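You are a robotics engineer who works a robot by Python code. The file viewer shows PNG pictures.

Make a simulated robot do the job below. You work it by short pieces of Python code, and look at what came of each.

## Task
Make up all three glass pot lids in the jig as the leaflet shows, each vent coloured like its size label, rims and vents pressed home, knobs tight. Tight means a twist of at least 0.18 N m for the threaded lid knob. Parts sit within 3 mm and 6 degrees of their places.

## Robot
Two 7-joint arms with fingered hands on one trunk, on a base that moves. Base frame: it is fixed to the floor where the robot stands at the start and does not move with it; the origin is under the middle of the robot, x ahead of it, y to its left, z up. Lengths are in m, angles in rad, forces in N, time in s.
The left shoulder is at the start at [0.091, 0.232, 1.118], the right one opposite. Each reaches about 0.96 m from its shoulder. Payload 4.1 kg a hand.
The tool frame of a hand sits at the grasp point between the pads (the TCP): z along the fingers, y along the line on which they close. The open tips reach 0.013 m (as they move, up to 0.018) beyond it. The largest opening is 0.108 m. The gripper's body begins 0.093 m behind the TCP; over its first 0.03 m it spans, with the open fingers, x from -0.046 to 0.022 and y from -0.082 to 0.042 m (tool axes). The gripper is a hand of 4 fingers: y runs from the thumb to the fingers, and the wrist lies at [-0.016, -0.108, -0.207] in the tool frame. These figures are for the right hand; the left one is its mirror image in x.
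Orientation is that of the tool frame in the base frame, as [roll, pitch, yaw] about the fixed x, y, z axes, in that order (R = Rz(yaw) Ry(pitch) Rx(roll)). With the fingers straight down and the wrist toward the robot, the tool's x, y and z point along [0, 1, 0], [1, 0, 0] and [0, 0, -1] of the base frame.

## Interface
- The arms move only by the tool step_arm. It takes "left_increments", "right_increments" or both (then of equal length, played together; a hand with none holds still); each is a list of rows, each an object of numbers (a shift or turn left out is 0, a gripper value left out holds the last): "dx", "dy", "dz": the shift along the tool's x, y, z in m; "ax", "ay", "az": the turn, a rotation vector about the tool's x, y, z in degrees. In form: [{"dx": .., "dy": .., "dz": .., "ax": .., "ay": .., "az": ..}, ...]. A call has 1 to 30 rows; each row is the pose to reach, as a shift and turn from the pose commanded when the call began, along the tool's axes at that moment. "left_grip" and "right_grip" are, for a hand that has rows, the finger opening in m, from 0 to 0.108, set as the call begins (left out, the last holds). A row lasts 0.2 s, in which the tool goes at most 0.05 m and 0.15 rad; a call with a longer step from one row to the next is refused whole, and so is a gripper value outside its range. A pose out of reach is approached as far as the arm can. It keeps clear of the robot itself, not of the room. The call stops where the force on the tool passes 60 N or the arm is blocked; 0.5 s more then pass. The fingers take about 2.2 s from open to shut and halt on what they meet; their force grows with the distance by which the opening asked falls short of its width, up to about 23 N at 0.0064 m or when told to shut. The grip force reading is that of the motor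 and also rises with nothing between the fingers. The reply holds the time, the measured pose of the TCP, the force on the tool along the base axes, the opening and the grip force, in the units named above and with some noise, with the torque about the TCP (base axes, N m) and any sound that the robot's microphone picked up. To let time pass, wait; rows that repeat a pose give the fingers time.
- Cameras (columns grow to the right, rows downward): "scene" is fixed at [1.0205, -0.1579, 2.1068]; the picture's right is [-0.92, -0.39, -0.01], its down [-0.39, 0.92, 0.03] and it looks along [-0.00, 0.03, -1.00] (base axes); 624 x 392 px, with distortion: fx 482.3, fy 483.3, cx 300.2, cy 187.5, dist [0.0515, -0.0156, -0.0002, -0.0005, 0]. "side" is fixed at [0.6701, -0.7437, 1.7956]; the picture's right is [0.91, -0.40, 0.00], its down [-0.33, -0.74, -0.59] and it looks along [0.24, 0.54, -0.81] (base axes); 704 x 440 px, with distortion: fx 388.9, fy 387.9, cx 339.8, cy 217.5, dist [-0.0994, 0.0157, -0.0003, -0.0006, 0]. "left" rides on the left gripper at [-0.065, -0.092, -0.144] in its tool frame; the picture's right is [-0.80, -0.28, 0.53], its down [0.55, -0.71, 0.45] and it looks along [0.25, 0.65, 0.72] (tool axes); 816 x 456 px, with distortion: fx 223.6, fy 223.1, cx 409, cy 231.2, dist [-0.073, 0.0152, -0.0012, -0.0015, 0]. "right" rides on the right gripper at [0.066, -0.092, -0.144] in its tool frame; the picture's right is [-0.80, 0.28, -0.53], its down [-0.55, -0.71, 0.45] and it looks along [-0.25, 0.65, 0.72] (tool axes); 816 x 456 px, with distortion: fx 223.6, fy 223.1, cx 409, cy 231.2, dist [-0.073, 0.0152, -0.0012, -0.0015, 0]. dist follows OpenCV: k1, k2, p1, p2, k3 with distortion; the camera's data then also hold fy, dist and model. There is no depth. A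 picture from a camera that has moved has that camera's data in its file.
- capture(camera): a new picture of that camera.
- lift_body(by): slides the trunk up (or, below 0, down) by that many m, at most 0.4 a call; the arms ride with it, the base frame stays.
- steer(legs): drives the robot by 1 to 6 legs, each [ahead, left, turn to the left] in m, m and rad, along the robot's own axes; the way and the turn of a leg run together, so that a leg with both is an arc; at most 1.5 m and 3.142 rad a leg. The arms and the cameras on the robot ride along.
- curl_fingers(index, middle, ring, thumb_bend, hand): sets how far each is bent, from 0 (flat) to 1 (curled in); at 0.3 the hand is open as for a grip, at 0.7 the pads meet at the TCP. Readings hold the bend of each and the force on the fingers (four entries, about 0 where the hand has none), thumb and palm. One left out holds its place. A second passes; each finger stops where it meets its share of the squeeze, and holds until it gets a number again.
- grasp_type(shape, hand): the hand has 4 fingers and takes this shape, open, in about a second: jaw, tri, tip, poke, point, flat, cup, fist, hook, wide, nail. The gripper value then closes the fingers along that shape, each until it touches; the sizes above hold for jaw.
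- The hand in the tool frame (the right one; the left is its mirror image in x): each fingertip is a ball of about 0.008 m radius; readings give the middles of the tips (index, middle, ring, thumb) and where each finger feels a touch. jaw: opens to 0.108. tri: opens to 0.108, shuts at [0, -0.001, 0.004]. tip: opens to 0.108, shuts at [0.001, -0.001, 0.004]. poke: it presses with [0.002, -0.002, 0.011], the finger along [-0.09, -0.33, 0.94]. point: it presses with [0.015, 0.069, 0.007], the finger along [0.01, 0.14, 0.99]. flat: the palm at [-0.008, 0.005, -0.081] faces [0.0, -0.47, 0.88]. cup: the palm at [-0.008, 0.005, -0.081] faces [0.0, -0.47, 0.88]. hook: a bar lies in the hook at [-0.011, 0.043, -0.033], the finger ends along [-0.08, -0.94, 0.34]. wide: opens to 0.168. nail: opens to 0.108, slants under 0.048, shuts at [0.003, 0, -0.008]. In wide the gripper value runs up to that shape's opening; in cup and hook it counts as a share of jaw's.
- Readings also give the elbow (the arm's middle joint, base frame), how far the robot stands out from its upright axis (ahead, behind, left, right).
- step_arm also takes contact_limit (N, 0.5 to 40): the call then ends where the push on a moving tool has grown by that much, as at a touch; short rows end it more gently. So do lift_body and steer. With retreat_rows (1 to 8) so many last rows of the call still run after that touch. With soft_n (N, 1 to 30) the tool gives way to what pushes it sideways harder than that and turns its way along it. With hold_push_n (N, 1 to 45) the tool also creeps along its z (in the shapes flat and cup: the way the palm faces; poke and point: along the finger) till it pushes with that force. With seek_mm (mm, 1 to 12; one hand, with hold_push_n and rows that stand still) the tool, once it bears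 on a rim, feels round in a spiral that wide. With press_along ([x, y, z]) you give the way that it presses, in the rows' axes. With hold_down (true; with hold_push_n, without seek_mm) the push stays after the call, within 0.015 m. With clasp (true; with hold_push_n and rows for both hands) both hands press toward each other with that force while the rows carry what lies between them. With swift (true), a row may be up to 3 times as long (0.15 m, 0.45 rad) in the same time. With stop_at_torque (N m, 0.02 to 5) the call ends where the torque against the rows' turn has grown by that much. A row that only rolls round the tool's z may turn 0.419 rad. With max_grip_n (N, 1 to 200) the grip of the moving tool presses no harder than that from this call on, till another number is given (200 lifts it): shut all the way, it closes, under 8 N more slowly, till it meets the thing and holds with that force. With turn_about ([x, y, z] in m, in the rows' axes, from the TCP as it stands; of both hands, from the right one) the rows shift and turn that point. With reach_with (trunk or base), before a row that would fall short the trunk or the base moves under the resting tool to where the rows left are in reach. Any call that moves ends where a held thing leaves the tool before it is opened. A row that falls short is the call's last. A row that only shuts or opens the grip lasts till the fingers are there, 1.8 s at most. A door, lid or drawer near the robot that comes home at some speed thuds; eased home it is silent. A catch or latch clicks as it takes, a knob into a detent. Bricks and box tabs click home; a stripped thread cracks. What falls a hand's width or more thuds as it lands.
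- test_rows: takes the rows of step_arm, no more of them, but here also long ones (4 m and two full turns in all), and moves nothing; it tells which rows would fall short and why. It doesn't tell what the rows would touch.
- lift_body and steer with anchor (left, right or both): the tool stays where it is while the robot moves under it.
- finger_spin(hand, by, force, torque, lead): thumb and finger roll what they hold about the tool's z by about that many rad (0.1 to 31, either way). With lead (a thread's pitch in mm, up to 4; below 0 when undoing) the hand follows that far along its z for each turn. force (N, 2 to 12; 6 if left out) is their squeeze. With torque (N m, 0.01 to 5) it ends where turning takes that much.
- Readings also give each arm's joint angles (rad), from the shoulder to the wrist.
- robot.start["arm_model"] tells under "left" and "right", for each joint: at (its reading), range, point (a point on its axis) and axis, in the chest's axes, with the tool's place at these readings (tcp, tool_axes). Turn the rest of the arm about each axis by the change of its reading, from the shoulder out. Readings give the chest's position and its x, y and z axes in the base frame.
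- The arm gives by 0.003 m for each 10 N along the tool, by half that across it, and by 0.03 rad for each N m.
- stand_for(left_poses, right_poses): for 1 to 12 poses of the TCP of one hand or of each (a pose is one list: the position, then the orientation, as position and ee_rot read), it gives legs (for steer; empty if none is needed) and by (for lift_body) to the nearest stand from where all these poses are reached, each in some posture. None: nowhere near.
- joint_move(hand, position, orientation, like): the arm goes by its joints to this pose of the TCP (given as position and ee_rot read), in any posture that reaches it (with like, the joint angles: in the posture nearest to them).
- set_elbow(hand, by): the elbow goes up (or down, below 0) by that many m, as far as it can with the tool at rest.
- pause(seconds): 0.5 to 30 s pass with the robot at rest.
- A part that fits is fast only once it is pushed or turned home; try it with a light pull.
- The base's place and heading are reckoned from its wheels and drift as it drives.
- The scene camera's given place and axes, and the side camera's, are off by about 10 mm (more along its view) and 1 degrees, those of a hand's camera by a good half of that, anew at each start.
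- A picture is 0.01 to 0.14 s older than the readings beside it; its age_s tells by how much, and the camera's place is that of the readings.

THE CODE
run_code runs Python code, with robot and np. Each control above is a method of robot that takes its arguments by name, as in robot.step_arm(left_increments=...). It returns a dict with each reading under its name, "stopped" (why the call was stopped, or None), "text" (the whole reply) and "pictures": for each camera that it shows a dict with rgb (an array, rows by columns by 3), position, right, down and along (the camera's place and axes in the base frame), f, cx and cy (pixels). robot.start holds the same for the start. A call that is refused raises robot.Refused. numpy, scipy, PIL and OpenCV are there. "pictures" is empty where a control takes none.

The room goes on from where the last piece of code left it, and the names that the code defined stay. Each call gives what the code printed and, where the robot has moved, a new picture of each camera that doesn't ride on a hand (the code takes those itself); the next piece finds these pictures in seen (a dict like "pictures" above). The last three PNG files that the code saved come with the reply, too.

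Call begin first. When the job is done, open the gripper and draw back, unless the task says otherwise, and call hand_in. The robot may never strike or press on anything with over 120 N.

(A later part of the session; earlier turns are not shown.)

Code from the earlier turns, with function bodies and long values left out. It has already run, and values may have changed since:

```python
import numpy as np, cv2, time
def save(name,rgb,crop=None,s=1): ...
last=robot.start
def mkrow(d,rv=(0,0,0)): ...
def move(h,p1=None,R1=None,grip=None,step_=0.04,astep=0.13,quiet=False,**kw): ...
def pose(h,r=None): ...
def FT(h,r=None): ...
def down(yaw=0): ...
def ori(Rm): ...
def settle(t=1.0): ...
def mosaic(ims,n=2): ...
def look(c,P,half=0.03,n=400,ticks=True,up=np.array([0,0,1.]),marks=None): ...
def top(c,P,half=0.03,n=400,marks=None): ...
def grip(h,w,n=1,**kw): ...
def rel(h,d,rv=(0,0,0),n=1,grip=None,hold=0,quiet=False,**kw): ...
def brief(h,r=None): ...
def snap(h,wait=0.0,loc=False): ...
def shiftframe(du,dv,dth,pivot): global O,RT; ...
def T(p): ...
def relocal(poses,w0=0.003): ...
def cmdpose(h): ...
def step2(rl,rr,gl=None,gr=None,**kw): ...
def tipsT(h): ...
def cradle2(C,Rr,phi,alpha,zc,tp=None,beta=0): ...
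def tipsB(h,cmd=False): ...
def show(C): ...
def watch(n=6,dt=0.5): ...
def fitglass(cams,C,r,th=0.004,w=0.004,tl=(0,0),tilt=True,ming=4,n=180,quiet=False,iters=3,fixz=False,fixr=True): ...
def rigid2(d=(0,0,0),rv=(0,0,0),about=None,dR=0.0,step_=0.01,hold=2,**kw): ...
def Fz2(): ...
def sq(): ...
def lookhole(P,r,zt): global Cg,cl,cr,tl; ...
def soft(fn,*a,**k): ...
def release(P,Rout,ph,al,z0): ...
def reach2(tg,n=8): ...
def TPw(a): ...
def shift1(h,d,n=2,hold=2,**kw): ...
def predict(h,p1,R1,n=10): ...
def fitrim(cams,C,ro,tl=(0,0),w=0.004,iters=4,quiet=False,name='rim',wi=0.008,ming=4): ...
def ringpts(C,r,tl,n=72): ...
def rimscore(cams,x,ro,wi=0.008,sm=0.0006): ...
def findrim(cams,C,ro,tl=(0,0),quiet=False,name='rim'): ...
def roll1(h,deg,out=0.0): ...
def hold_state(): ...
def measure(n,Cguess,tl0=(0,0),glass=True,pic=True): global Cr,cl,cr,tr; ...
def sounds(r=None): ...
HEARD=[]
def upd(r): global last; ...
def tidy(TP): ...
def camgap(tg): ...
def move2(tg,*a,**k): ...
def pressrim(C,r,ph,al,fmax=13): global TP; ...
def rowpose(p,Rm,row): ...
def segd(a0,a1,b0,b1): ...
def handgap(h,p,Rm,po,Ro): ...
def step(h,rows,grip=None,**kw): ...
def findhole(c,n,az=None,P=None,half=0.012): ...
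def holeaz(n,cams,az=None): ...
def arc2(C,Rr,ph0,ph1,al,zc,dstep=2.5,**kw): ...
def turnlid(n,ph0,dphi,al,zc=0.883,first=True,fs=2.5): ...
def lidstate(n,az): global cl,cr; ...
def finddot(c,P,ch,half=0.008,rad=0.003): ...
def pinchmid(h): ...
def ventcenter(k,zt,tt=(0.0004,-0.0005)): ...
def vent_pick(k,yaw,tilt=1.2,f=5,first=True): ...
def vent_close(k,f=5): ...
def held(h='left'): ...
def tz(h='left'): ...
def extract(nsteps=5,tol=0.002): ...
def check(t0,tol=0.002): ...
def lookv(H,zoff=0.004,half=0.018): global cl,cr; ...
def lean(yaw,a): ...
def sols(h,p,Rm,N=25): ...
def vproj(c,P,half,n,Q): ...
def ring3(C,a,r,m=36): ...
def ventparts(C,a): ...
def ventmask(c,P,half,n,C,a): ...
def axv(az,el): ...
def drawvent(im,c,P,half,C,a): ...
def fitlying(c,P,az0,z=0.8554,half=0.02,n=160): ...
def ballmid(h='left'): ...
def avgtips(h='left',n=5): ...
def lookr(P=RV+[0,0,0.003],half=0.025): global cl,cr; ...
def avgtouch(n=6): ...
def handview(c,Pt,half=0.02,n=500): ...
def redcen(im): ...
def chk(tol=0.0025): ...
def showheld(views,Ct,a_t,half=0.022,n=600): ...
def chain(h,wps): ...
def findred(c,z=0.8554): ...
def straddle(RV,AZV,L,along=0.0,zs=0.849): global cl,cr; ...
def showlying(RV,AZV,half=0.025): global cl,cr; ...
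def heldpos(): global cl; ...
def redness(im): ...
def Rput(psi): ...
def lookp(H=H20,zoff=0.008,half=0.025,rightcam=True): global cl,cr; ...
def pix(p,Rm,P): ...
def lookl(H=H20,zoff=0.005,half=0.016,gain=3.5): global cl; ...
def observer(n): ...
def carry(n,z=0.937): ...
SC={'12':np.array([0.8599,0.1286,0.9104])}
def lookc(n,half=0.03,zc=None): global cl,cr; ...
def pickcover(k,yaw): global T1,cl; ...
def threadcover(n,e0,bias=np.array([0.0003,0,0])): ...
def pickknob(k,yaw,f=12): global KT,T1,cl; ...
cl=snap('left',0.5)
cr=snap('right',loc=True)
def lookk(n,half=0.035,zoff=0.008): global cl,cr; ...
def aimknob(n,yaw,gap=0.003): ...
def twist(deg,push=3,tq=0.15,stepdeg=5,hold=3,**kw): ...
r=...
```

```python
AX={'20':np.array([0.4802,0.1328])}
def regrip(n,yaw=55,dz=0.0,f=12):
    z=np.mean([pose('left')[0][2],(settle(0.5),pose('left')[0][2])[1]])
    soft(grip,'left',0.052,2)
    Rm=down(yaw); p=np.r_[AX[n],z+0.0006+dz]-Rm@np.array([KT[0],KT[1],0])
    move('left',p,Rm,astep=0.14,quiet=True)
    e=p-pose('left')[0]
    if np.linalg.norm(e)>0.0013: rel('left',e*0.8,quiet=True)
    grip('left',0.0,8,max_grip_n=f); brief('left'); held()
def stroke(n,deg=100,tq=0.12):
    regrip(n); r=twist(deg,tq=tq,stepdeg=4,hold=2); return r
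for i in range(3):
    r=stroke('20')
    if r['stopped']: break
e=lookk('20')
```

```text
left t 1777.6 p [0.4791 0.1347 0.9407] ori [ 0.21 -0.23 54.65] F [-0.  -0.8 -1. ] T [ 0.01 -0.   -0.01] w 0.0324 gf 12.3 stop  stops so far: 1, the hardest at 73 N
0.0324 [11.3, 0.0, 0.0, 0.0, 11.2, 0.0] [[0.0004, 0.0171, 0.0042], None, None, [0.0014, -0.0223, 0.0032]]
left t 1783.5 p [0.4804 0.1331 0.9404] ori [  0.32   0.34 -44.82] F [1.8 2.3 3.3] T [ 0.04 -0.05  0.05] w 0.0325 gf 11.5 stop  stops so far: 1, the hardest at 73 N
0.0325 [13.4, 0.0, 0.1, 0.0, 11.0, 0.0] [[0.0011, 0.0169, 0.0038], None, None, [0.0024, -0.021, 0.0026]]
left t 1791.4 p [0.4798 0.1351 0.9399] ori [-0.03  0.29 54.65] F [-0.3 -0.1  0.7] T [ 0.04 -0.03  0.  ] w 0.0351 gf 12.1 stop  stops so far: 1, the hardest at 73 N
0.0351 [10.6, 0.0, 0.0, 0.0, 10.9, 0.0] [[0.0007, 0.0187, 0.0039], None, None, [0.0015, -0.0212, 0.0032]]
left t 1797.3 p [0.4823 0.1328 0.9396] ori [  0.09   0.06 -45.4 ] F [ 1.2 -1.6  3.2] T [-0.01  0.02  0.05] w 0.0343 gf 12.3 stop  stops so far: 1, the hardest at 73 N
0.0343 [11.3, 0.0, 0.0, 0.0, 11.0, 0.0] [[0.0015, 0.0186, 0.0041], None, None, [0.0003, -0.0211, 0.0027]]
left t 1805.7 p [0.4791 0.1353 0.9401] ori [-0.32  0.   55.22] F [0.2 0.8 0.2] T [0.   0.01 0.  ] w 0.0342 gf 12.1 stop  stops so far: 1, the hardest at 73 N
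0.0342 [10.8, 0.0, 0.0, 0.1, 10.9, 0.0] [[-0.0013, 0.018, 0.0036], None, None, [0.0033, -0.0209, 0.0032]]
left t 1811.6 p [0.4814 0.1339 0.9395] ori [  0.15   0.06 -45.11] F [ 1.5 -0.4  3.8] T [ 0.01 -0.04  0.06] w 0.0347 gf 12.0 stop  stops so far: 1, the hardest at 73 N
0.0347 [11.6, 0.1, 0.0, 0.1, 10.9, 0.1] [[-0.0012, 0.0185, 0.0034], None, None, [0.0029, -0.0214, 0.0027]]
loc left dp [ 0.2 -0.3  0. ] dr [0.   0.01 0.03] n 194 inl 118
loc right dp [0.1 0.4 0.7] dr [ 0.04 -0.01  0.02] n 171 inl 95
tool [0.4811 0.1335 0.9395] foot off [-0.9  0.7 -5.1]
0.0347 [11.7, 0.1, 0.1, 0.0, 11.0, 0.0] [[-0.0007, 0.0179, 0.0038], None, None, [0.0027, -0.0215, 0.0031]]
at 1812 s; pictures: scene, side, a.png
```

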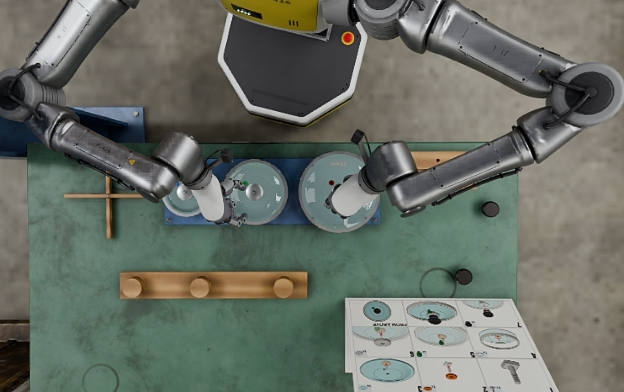

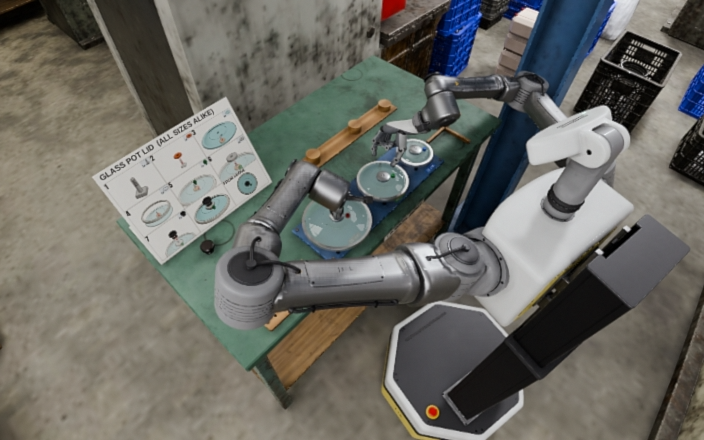

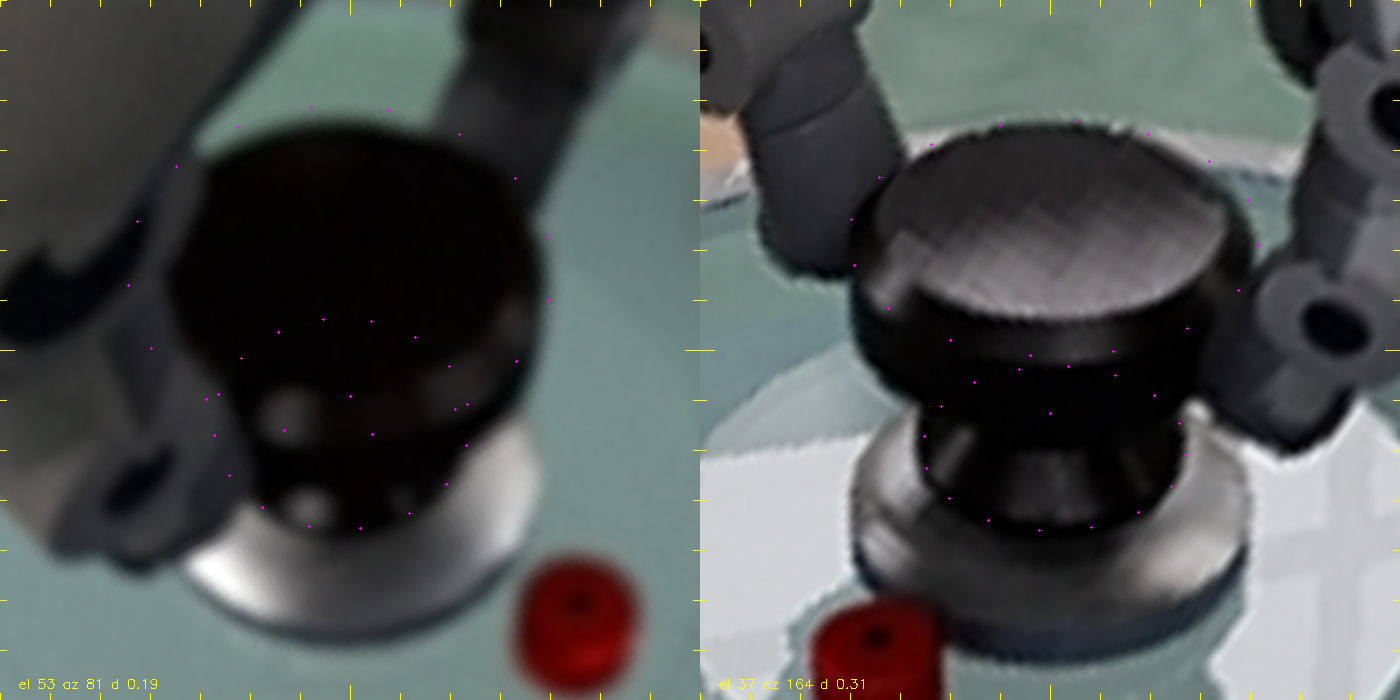

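```python
AX={'20':np.array([0.4805,0.1328])}
def stroke(n,deg=100,tq=0.12,dz=-0.0004):
    regrip(n,dz=dz); r=twist(deg,tq=tq,stepdeg=4,hold=2); return r
for i in range(4):
    r=stroke('20')
    if r['stopped']: break
e=lookk('20')
```

```text
left t 1821.0 p [0.4807 0.1343 0.9398] ori [-0.02 -0.11 54.88] F [-0.  -0.3  0.2] T [-0.   -0.03 -0.01] w 0.0339 gf 12.4 stop  stops so far: 1, the hardest at 73 N
0.0339 [11.4, 0.0, 0.0, 0.1, 11.1, 0.1] [[-0.0006, 0.0181, 0.0045], None, None, [0.0019, -0.0216, 0.0033]]
left t 1826.9 p [0.4831 0.1332 0.9398] ori [ -0.03  -0.17 -45.  ] F [ 0.6 -2.7  2.8] T [-0.05  0.06  0.04] w 0.0328 gf 12.0 stop  stops so far: 1, the hardest at 73 N
0.0328 [11.0, 0.0, 0.0, 0.0, 12.8, 0.1] [[-0.0008, 0.0173, 0.0035], None, None, [0.0018, -0.0213, 0.0026]]
left t 1836.4 p [0.4802 0.135  0.9401] ori [ 0.15  0.17 54.88] F [-0.1 -0.6  0.7] T [0.02 0.05 0.02] w 0.0338 gf 12.1 stop  stops so far: 1, the hardest at 73 N
0.0338 [11.3, 0.1, 0.1, 0.0, 11.1, 0.1] [[0.0015, 0.0167, 0.0036], None, None, [0.0013, -0.0223, 0.0029]]
left t 1842.3 p [0.4823 0.1343 0.9387] ori [ -0.09   0.46 -45.23] F [ 1.4 -0.7  2.3] T [0.   0.01 0.03] w 0.0339 gf 11.7 stop  stops so far: 1, the hardest at 73 N
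0.0339 [12.3, 0.0, 0.0, 0.0, 11.5, 0.0] [[0.0009, 0.017, 0.0037], None, None, [0.001, -0.0223, 0.003]]
left t 1850.8 p [0.4799 0.1335 0.938 ] ori [-0.09 -0.4  55.  ] F [-1.9  1.   0.1] T [ 0.01  0.02 -0.01] w 0.0348 gf 12.0 stop  stops so far: 1, the hardest at 73 N
0.0348 [11.9, 0.0, 0.0, 0.0, 11.2, 0.0] [[-0.0005, 0.0179, 0.0041], None, None, [0.0007, -0.0211, 0.003]]
left t 1856.7 p [0.4823 0.1322 0.9365] ori [  0.26   0.11 -45.  ] F [-1.1  1.9  2.7] T [ 0.04  0.02 -0.02] w 0.0355 gf 12.0 stop  stops so far: 1, the hardest at 73 N
0.0355 [11.9, 0.0, 0.0, 0.1, 11.2, 0.1] [[-0.0006, 0.0177, 0.0041], None, None, [0.001, -0.0213, 0.0023]]
left t 1865.4 p [0.4793 0.1342 0.9356] ori [ 0.09 -0.11 55.  ] F [-1.5  0.3  0.1] T [0.02 0.02 0.03] w 0.032 gf 12.1 stop  stops so far: 1, the hardest at 73 N
0.032 [11.5, 0.0, 0.0, 0.0, 10.7, 0.0] [[0.0003, 0.0166, 0.0049], None, None, [0.0021, -0.0204, 0.003]]
left t 1871.3 p [0.4819 0.1334 0.9355] ori [  0.03  -0.06 -45.17] F [ 1.  -1.   2.3] T [0.01 0.04 0.02] w 0.032 gf 11.5 stop  stops so far: 1, the hardest at 73 N
0.032 [12.3, 0.0, 0.0, 0.1, 11.8, 0.1] [[-0.0004, 0.018, 0.0041], None, None, [0.0029, -0.0215, 0.0036]]
loc left dp [ 0.2 -0.9 -0.2] dr [-0.02 -0.01  0.06] n 207 inl 118
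loc right dp [-0.1  0.4  0.6] dr [ 0.03 -0.04  0.02] n 164 inl 87
tool [0.4818 0.133  0.9355] foot off [-0.2  0.1 -9.1]
0.032 [12.2, 0.0, 0.1, 0.0, 11.8, 0.0] [[0.0001, 0.0179, 0.0036], None, None, [0.0024, -0.0216, 0.0035]]
at 1872 s; pictures: scene, side, a.png
```

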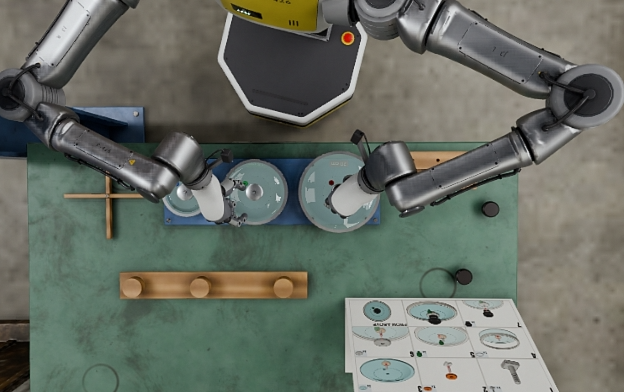

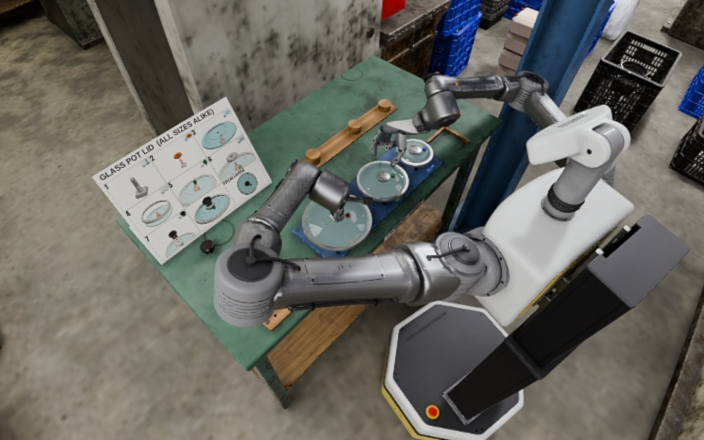

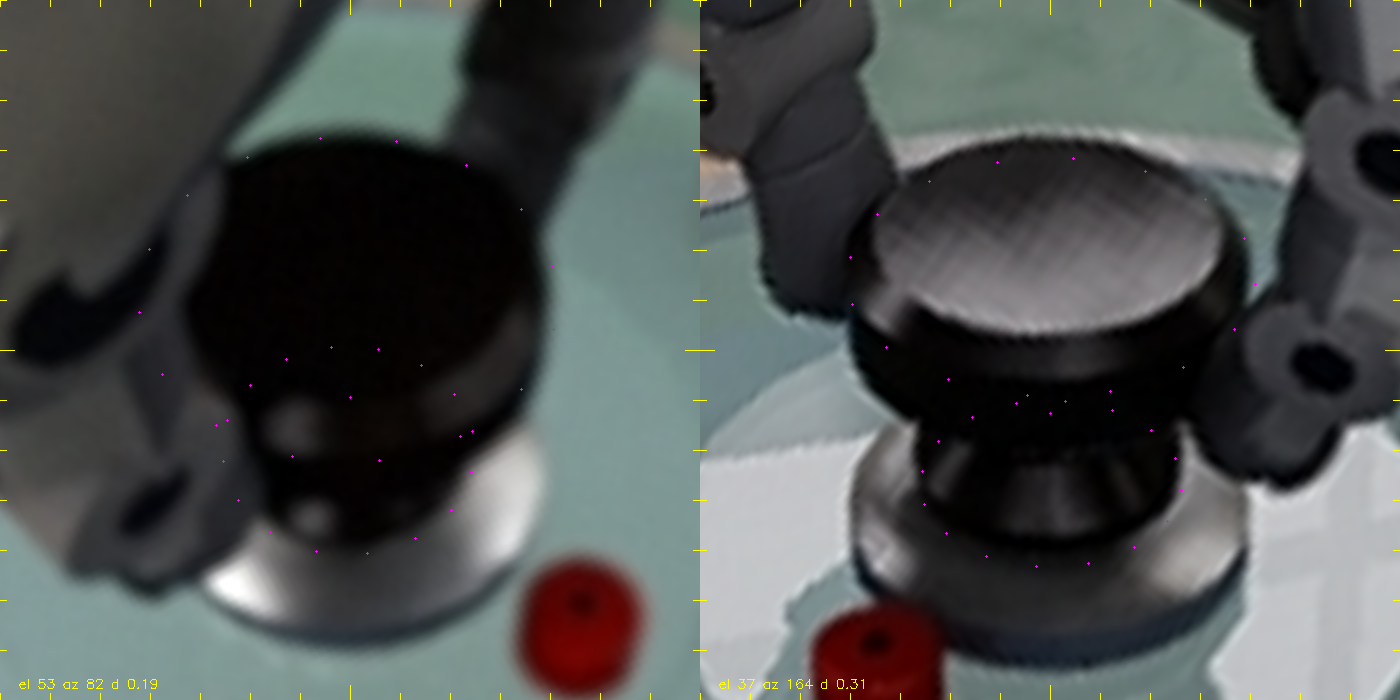

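```python
ZK={'20':0.9380}
def regrip(n,yaw=55,f=12):
    soft(grip,'left',0.052,2)
    Rm=down(yaw); p=np.r_[AX[n],ZK[n]]-Rm@np.array([KT[0],KT[1],0])
    move('left',p,Rm,astep=0.14,quiet=True)
    e=p-pose('left')[0]
    if np.linalg.norm(e)>0.0013: rel('left',e*0.8,quiet=True)
    grip('left',0.0,8,max_grip_n=f); brief('left')
def stroke(n,deg=100,tq=0.12):
    regrip(n); r=twist(deg,tq=tq,stepdeg=4,hold=2); return r
for i in range(5):
    r=stroke('20')
    if r['stopped']: break
e=lookk('20')
```

```text
left t 1879.4 p [0.479  0.134  0.9379] ori [-0.21 -0.23 55.17] F [-0.6  0.8 -0.9] T [ 0.01  0.05 -0.04] w 0.0316 gf 11.9 stop  stops so far: 1, the hardest at 73 N
left t 1885.3 p [0.4824 0.1341 0.9367] ori [  0.26   0.   -44.88] F [-0.2 -0.6  4.2] T [-0.04  0.07  0.07] w 0.0315 gf 12.3 stop  stops so far: 1, the hardest at 73 N
0.0315 [11.6, 0.1, 0.1, 0.0, 11.9, 0.0] [[0.0011, 0.0179, 0.0051], None, None, [0.0006, -0.0216, 0.0028]]
left t 1893.4 p [0.4804 0.1337 0.9371] ori [ 0.32  0.   55.11] F [-0.5  0.2 -0.2] T [0.   0.01 0.03] w 0.0362 gf 11.9 stop  stops so far: 1, the hardest at 73 N
left t 1899.3 p [0.4811 0.1326 0.9357] ori [ -0.09   0.11 -45.11] F [-1.6  1.7  3.1] T [-0.02  0.02  0.01] w 0.0359 gf 12.1 stop  stops so far: 1, the hardest at 73 N
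0.0359 [10.0, 0.0, 0.1, 0.1, 10.8, 0.0] [[0.0001, 0.0193, 0.0039], None, None, [-0.0006, -0.0209, 0.0034]]
left t 1907.1 p [0.4795 0.1339 0.9382] ori [ 0.26  0.   54.88] F [ 0.2 -0.5  0. ] T [-0.03  0.01  0.01] w 0.0336 gf 12.5 stop  stops so far: 1, the hardest at 73 N
left t 1913.0 p [0.482  0.1333 0.9388] ori [  0.09   0.17 -45.23] F [-0.7 -0.1  3.4] T [ 0.03 -0.02  0.04] w 0.0334 gf 12.1 stop  stops so far: 1, the hardest at 73 N
0.0334 [11.1, 0.1, 0.0, 0.1, 11.1, 0.0] [[-0.0014, 0.018, 0.0037], None, None, [0.0028, -0.02, 0.003]]
left t 1920.6 p [0.4806 0.1353 0.9381] ori [-0.09 -0.   55.  ] F [-0.6 -0.4  0.3] T [ 0.03  0.02 -0.01] w 0.0342 gf 11.5 stop  stops so far: 1, the hardest at 73 N
left t 1926.5 p [0.4822 0.1339 0.9378] ori [  0.15   0.11 -45.  ] F [ 0.7 -1.6  3.5] T [-0.01  0.01  0.03] w 0.0338 gf 12.4 stop  stops so far: 1, the hardest at 73 N
0.0338 [11.4, 0.0, 0.1, 0.0, 11.5, 0.0] [[-0.0004, 0.017, 0.0042], None, None, [0.0021, -0.0211, 0.0024]]
left t 1935.0 p [0.4781 0.135  0.9391] ori [-0.26 -0.23 55.22] F [ 0.5  0.6 -0.5] T [-0.03  0.   -0.02] w 0.0349 gf 12.0 stop  stops so far: 1, the hardest at 73 N
left t 1940.9 p [0.4808 0.1339 0.9395] ori [ -0.03  -0.29 -44.94] F [ 1.6 -0.8  3.1] T [-0.04 -0.02  0.  ] w 0.0342 gf 12.2 stop  stops so far: 1, the hardest at 73 N
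0.0342 [11.3, 0.0, 0.0, 0.0, 10.1, 0.1] [[-0.0003, 0.0171, 0.0047], None, None, [0.0006, -0.0211, 0.0035]]
loc left dp [ 0.5  0.  -0.1] dr [ 0.02 -0.02  0.06] n 199 inl 115
loc right dp [0.1 0.5 0.6] dr [ 0.04 -0.02  0.08] n 168 inl 95
tool [0.4813 0.1339 0.9386] foot off [-0.7  0.9 -6. ]
0.0349 [12.0, 0.1, 0.1, 0.0, 10.2, 0.0] [[0.0003, 0.0165, 0.004], None, None, [0.0008, -0.0225, 0.003]]
at 1941 s; pictures: scene, side, a.png
```

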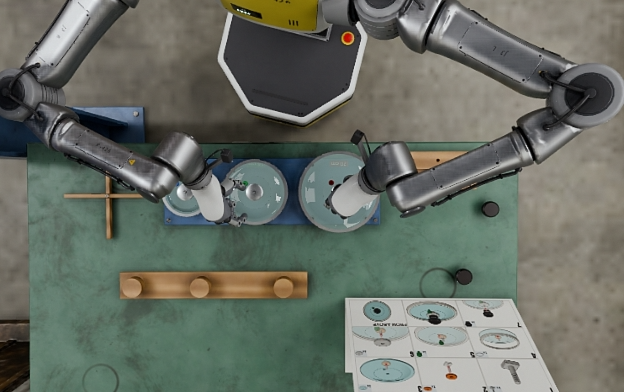

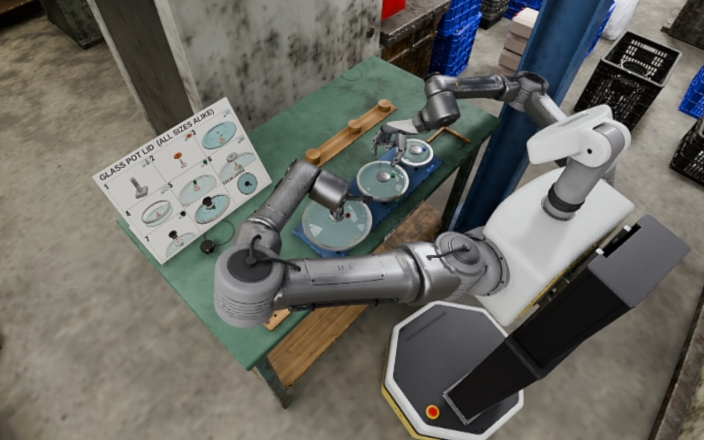

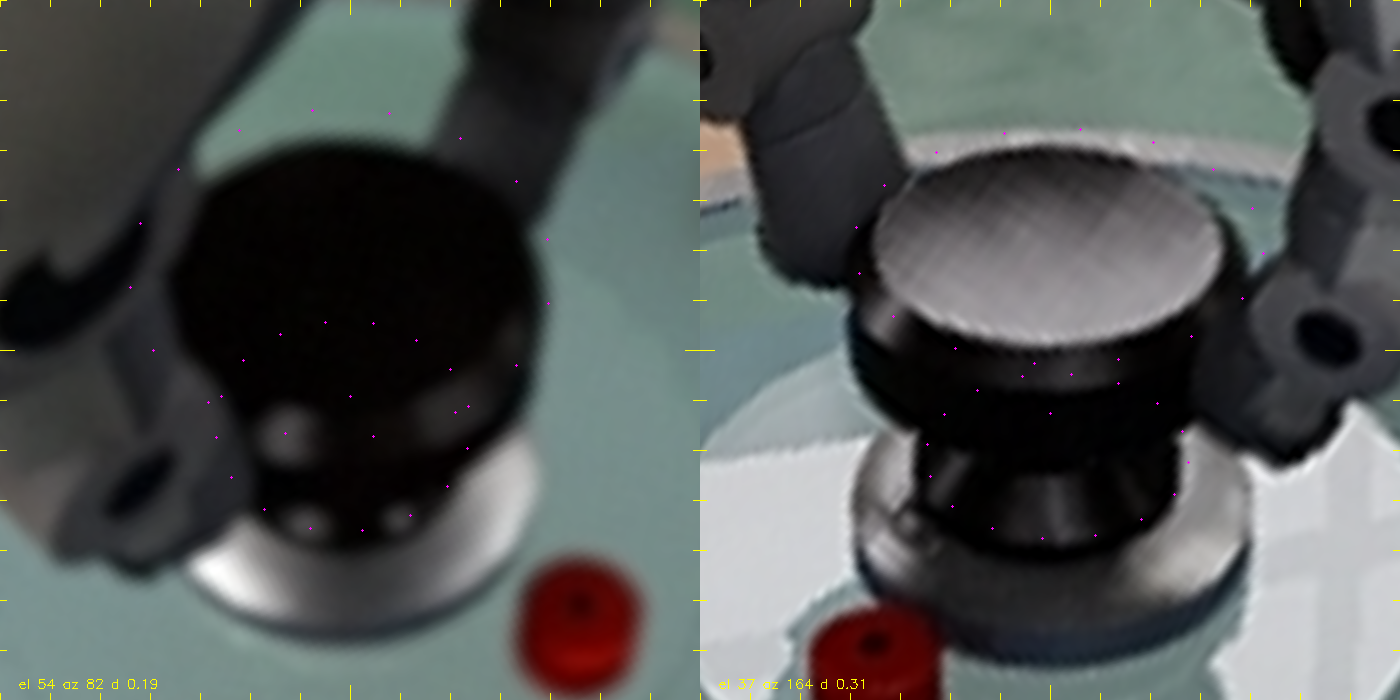

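```python
ZK['20']=0.9358
for i in range(4):
    r=stroke('20')
    if r['stopped']: break
print(r['stopped'])
e=lookk('20')
```

```text
left t 1949.7 p [0.4798 0.1329 0.9355] ori [ 0.38 -0.23 55.11] F [-2.4  0.3  0.1] T [0.03 0.03 0.07] w 0.034 gf 12.2 stop  stops so far: 1, the hardest at 73 N
left t 1955.6 p [0.4823 0.1334 0.9342] ori [  0.32   0.17 -44.88] F [-1.  -0.6  5.1] T [-0.01  0.05  0.06] w 0.0356 gf 11.6 stop  stops so far: 1, the hardest at 73 N
0.0356 [11.0, 0.1, 0.0, 0.1, 12.1, 0.1] [[-0.0015, 0.0175, 0.0032], None, None, [0.0026, -0.0214, 0.0035]]
left t 1964.1 p [0.4791 0.1337 0.9355] ori [-0.15  0.   54.77] F [-0.6  1.6  0.8] T [-0.01  0.02 -0.07] w 0.0331 gf 12.1 stop  stops so far: 1, the hardest at 73 N
left t 1967.6 p [0.4804 0.1341 0.9344] ori [-0.09  0.46 23.66] F [-0.5  0.3 -0.1] T [ 0.    0.03 -0.08] w 0.0327 gf 12.0 stop stopped in row 10 (left hand): the torque grew by the amount asked; the commanded pose is now the measured one stops so far: 1, the hardest at 73 N
0.0327 [12.1, 0.0, 0.1, 0.0, 11.2, 0.1] [[-0.0002, 0.0177, 0.0034], None, None, [0.0024, -0.0208, 0.0026]]
stopped in row 10 (left hand): the torque grew by the amount asked; the commanded pose is now the measured one
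loc left dp [0.1 0.2 0.5] dr [ 0.03 -0.    0.02] n 89 inl 42
loc right dp [-0.2  0.5  0.5] dr [ 0.03 -0.03  0.04] n 176 inl 95
tool [0.4802 0.1346 0.935 ] foot off [-0.4  0.3 -9.6]
0.0326 [12.2, 0.0, 0.0, 0.1, 11.5, 0.0] [[0.0003, 0.0176, 0.0043], None, None, [0.0022, -0.0214, 0.0032]]
at 1968 s; pictures: scene, side, a.png
```

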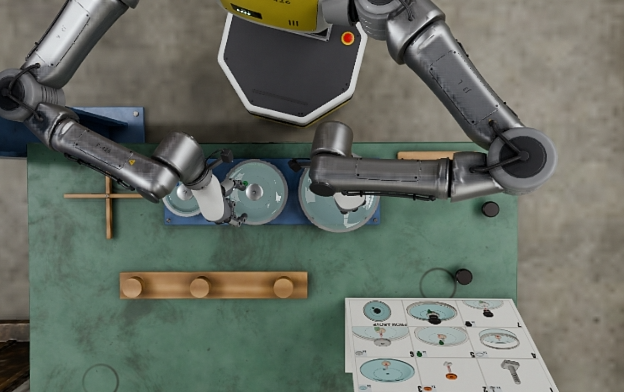

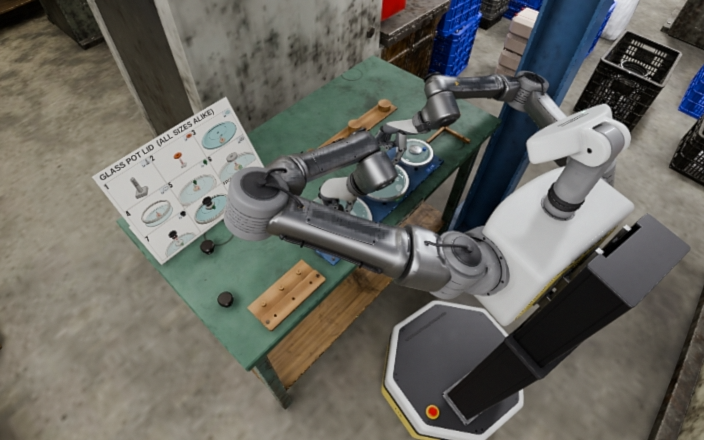

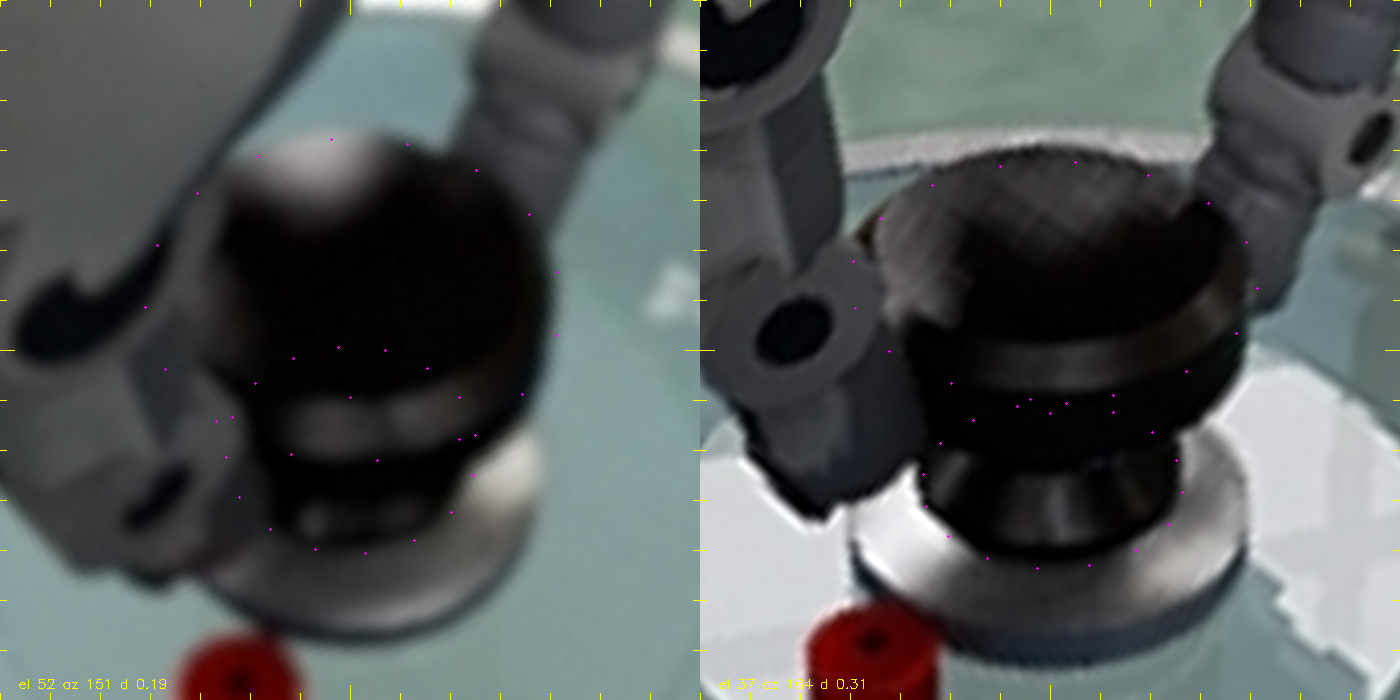

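```python
def torq(n=5):
    a=[];F=[]
    for i in range(n):
        settle(0.5); f,t=FT('left'); a.append(t[2]); F.append(f)
    return float(np.mean(a)),np.mean(F,0)
def tighten(target=0.25,stepdeg=3,maxdeg=60):
    tot=0; log=[]
    while tot<maxdeg:
        rows=[mkrow((0,0,0),(0,0,np.radians(stepdeg)*(i+1)/2)) for i in range(2)]+[mkrow((0,0,0),(0,0,np.radians(stepdeg)))]
        r=step('left',rows,turn_about=[float(KT[0]),float(KT[1]),0.0]); tot+=stepdeg
        t,F=torq(); tc=last['left_touch']; log.append((tot,t))
        print(tot,'yaw %.1f'%ori(pose('left')[1])[2],'Tz %.3f'%t,'F',F.round(1),last['left_finger forces'][0:5:4],tc[0],tc[3],r['stopped'])
        if t>=target or r['stopped']: break
    return log
grip('left',0.0,6,max_grip_n=18); held(); print(torq())
log=tighten(0.24,3,36)
```

```text
0.0326 [17.5, 0.1, 0.0, 0.0, 16.6, 0.0] [[-0.0012, 0.0179, 0.0042], None, None, [0.0014, -0.0208, 0.0031]]
(0.020000000000000004, array([-2.3188,  0.1254,  0.54  ]))
3 yaw 20.9 Tz 0.142 F [-2.6  1.7  2.1] [19.1, 16.9] [-0.0017, 0.0176, 0.0036] [0.0028, -0.0204, 0.003] None
6 yaw 17.8 Tz 0.162 F [-2.5  1.5  2.7] [19.0, 16.5] [-0.0004, 0.0179, 0.0041] [0.0022, -0.02, 0.0024] None
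9 yaw 14.8 Tz 0.142 F [-2.7  0.4  0.8] [18.0, 17.2] [-0.0012, 0.0177, 0.0041] [0.002, -0.0208, 0.0037] None
12 yaw 11.6 Tz 0.178 F [-2.3 -0.1  2.7] [18.0, 17.8] [-0.0006, 0.0179, 0.0041] [0.0022, -0.0217, 0.0037] None
15 yaw 8.8 Tz 0.060 F [-1.5  0.2 -0.5] [17.1, 16.7] [-0.0002, 0.0182, 0.0036] [0.0015, -0.0212, 0.0031] None
18 yaw 5.7 Tz 0.122 F [-2.3  0.2  0.6] [17.2, 17.1] [0.0, 0.0178, 0.0037] [0.0027, -0.0202, 0.0031] None
21 yaw 2.9 Tz 0.142 F [ 1.2 -0.6  0.2] [16.9, 17.1] [-0.001, 0.0172, 0.0039] [0.002, -0.021, 0.0037] None
24 yaw -0.1 Tz 0.166 F [-1.5  0.3  2.2] [17.4, 17.3] [-0.001, 0.0171, 0.0037] [0.0014, -0.0208, 0.003] None
27 yaw -3.2 Tz 0.158 F [-2.2  0.7  0.4] [17.1, 16.7] [-0.0018, 0.0181, 0.0043] [0.0022, -0.0207, 0.0026] None
30 yaw -6.2 Tz 0.150 F [-1.5 -1.   0. ] [16.7, 17.6] [-0.0018, 0.0182, 0.0044] [0.0019, -0.0208, 0.0026] None
33 yaw -9.3 Tz 0.136 F [-1.8  0.5  0.5] [17.1, 17.1] [0.0002, 0.0181, 0.0043] [0.0017, -0.0213, 0.0032] None
36 yaw -12.0 Tz 0.160 F [-1.9  1.8  0.2] [19.2, 17.4] [0.0003, 0.0164, 0.0037] [0.0023, -0.0214, 0.003] None
at 2016 s; pictures: scene, side
```

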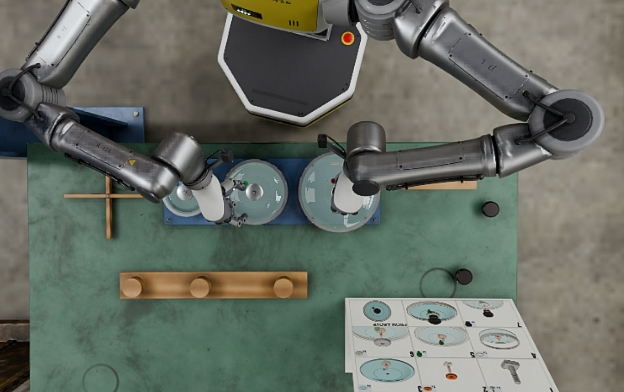

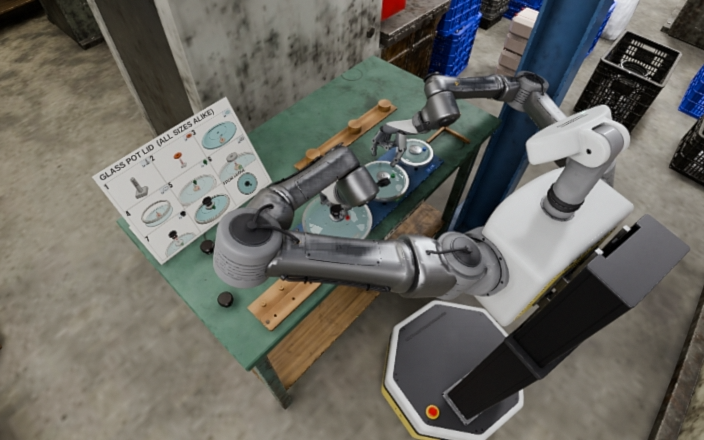

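```python
e=lookk('20',half=0.05)
def ventaz(n,c,zt=None):
    zt=zt or SC[n][2]-0.0075; im=top(c,np.array([AX[n][0],AX[n][1],zt]),0.05,500).astype(float)
    ch={'20':im[...,0]-im[...,1:].max(2),'16':im[...,1]-im[...,[0,2]].max(2)-12,'12':im[...,2]-im[...,:2].max(2)-10}[n]
    yy,xx=np.mgrid[:500,:500]; rr=np.hypot(xx-250,yy-250)*0.2; w=np.clip(ch-25,0,None)*(rr>22)*(rr<42)
    x,y=(w*xx).sum()/w.sum()-250,250-(w*yy).sum()/w.sum(); return np.degrees(np.arctan2(y,x)),np.hypot(x,y)*0.2
print(ventaz('20',cl),ventaz('20',cr))
save('b.png',mosaic([top(c,np.array([0.4805,0.1328,0.911]),0.05,500) for c in (cl,cr)]))
```

```text
loc left dp [ 0.8 -0.   0.8] dr [ 0.01 -0.02  0.08] n 143 inl 75
loc right dp [0.  0.7 0.5] dr [ 0.05 -0.04  0.01] n 178 inl 93
tool [0.4816 0.1336 0.9349] foot off [ 0.  -0.3 -9.7]
0.0313 [19.3, 0.1, 0.0, 0.1, 17.6, 0.0] [[-0.0003, 0.0182, 0.0037], None, None, [0.0017, -0.02, 0.0028]]
(np.float64(-63.42099064570432), np.float64(33.756794069300874)) (np.float64(-57.32046357048258), np.float64(34.8699088510812))
at 2017 s; pictures: scene, side, a.png, b.png
```

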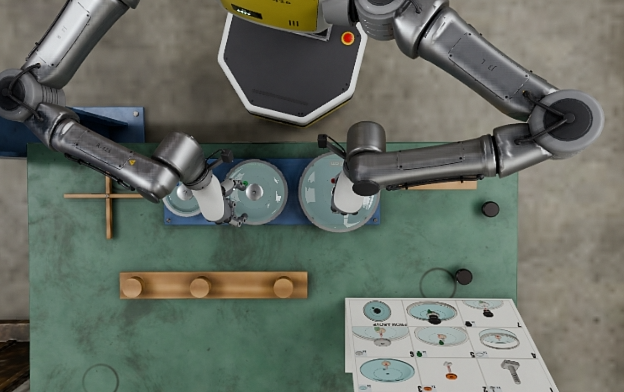

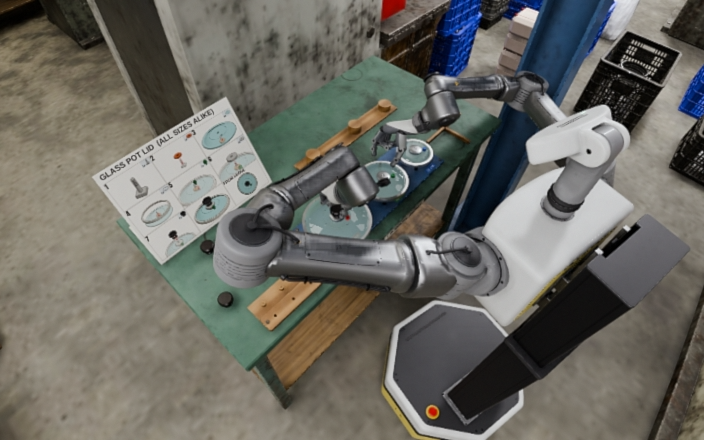

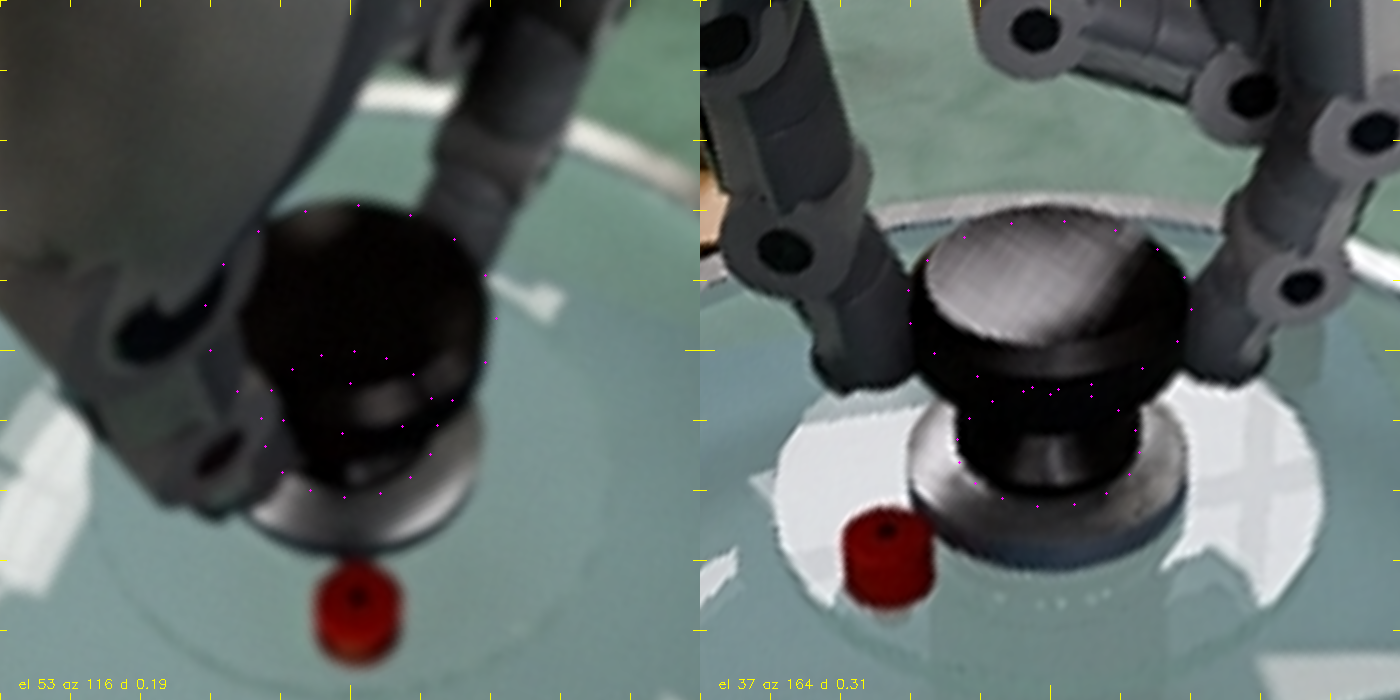

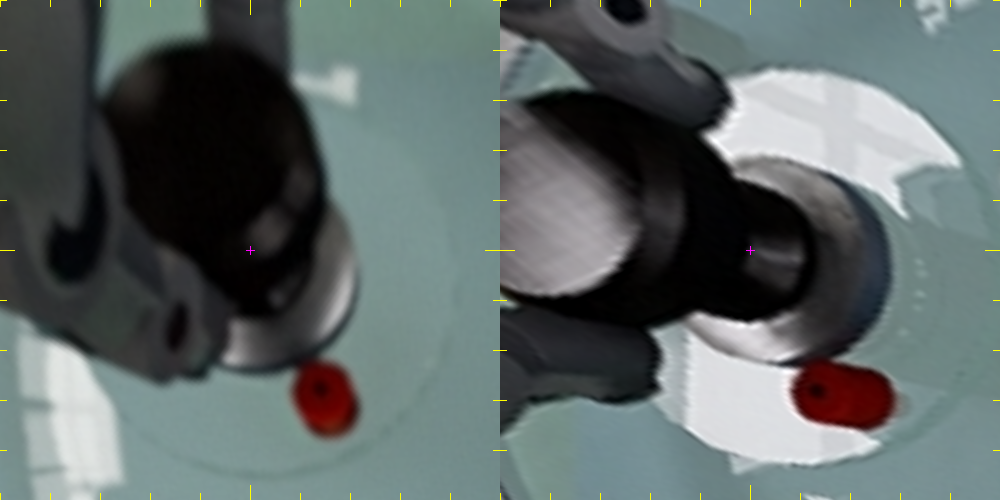

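```python
def dotaz(n,c):
    zt=SC[n][2]-0.0075; im=top(c,np.array([AX[n][0],AX[n][1],zt]),0.05,500).astype(float)
    ch={'20':im[...,0]-im[...,1:].max(2),'16':im[...,1]-im[...,[0,2]].max(2)-12,'12':im[...,2]-im[...,:2].max(2)-10}[n]
    yy,xx=np.mgrid[:500,:500]; rr=np.hypot(xx-250,yy-250)*0.2; m=((ch>22)&(rr>22)&(rr<48)).astype(np.uint8)
    k,lab,st,cen=cv2.connectedComponentsWithStats(m); i=1+np.argmax(st[1:,4]); hull=cv2.convexHull(np.argwhere(lab==i)[:,::-1].astype(np.int32))
    mm=np.zeros((500,500),np.uint8); cv2.fillConvexPoly(mm,hull,1); mm=cv2.erode(mm,np.ones((17,17),np.uint8))
    v=im[...,{'20':0,'16':1,'12':2}[n]]; dog=cv2.GaussianBlur(v,(0,0),4)-cv2.GaussianBlur(v,(0,0),10); dog[(mm==0)|(rr>35)]=99
    y,x=np.unravel_index(np.argmin(dog),dog.shape); return round(np.degrees(np.arctan2(250-y,x-250)),1),round(np.hypot(x-250,y-250)*0.2,1)
print(dotaz('20',cl),dotaz('20',cr))
def tighten(n,target=0.25,stepdeg=3,maxdeg=60):
    tot=0; log=[]
    while tot<maxdeg:
        rows=[mkrow((0,0,0),(0,0,np.radians(stepdeg)*(i+1)/2)) for i in range(2)]+[mkrow((0,0,0),(0,0,np.radians(stepdeg)))]
        r=step('left',rows,turn_about=[float(KT[0]),float(KT[1]),0.0]); tot+=stepdeg; t0=FT('left')[1][2]
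        t,F=torq(4); c=snap('right'); c['position']=c['position']; log.append((tot,t))
        print(tot,'yaw %.1f'%ori(pose('left')[1])[2],'Tz %.3f (%.2f)'%(t,t0),'F',F.round(1),'vent',dotaz(n,c),r['stopped'])
        if t>=target or r['stopped']: break
    return log
log=tighten('20',0.24,4,28)
```

```text
(np.float64(-63.1), np.float64(31.4)) (np.float64(-69.9), np.float64(30.2))
4 yaw -16.2 Tz 0.173 (0.20) F [ 1.2 -1.4 -0.2] vent (np.float64(-73.4), np.float64(30.9)) None
8 yaw -20.1 Tz 0.155 (0.19) F [-3.4  1.8  2.8] vent (np.float64(-75.4), np.float64(31.0)) None
12 yaw -24.0 Tz 0.180 (0.25) F [-4.8  0.  -0.4] vent (np.float64(-79.1), np.float64(31.8)) None
16 yaw -28.0 Tz 0.220 (0.23) F [-1.9  1.5 -0.4] vent (np.float64(-81.2), np.float64(31.4)) None
20 yaw -32.0 Tz 0.235 (0.25) F [-3.6  2.4  2.6] vent (np.float64(-82.7), np.float64(31.7)) None
24 yaw -35.9 Tz 0.215 (0.30) F [-3.7  1.8  1.2] vent (np.float64(-84.8), np.float64(31.1)) None
28 yaw -40.1 Tz 0.240 (0.29) F [-1.8  1.4  2.7] vent (np.float64(-86.3), np.float64(31.1)) None
at 2040 s; pictures: scene, side
```

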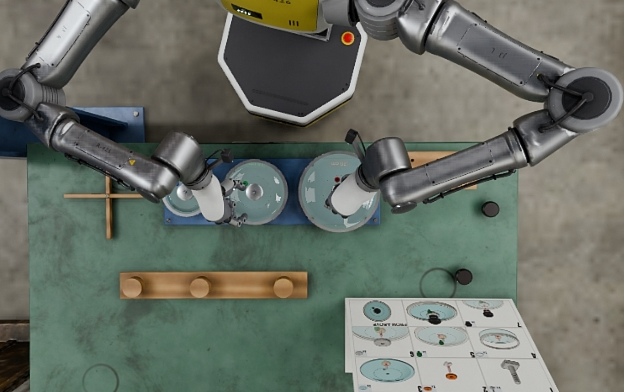

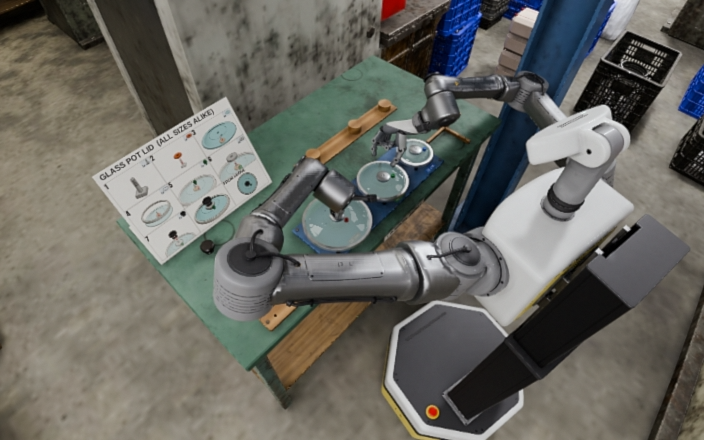

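```python
cl=snap('left',0.5,loc=True);cr=snap('right',loc=True); print(dotaz('20',cl),dotaz('20',cr)); A=top(cr,np.array([0.4805,0.1328,0.9115]),0.05,500)
soft(grip,'left',0.052,3)
cl=snap('left',0.5,loc=True);cr=snap('right',loc=True); print(dotaz('20',cl),dotaz('20',cr)); B=top(cr,np.array([0.4805,0.1328,0.9115]),0.05,500)
print(HEARD[-2:])
save('a.png',mosaic([A,B,top(cl,np.array([0.4805,0.1328,0.9115]),0.05,500)],3))
save('b.png',look(cr,np.array([0.4805,0.1328,0.90]),0.12,1000))
```

```text
loc left dp [ 0.5 -0.3  0.4] dr [-0.01  0.01  0.01] n 186 inl 97
loc right dp [0.1 0.8 0.3] dr [ 0.06 -0.04  0.  ] n 168 inl 93
(np.float64(-79.8), np.float64(31.5)) (np.float64(-86.2), np.float64(29.9))
loc left dp [-0.8 -0.   0.9] dr [0.02 0.02 0.  ] n 178 inl 107
loc right dp [0.2 0.8 0.3] dr [ 0.06 -0.03  0.03] n 175 inl 81
(np.float64(-80.5), np.float64(31.6)) (np.float64(-87.0), np.float64(30.6))
[(1343.9, 'heard: snap'), (1551.8, 'heard: snap')]
at 2042 s; pictures: scene, side, a.png, b.png
```

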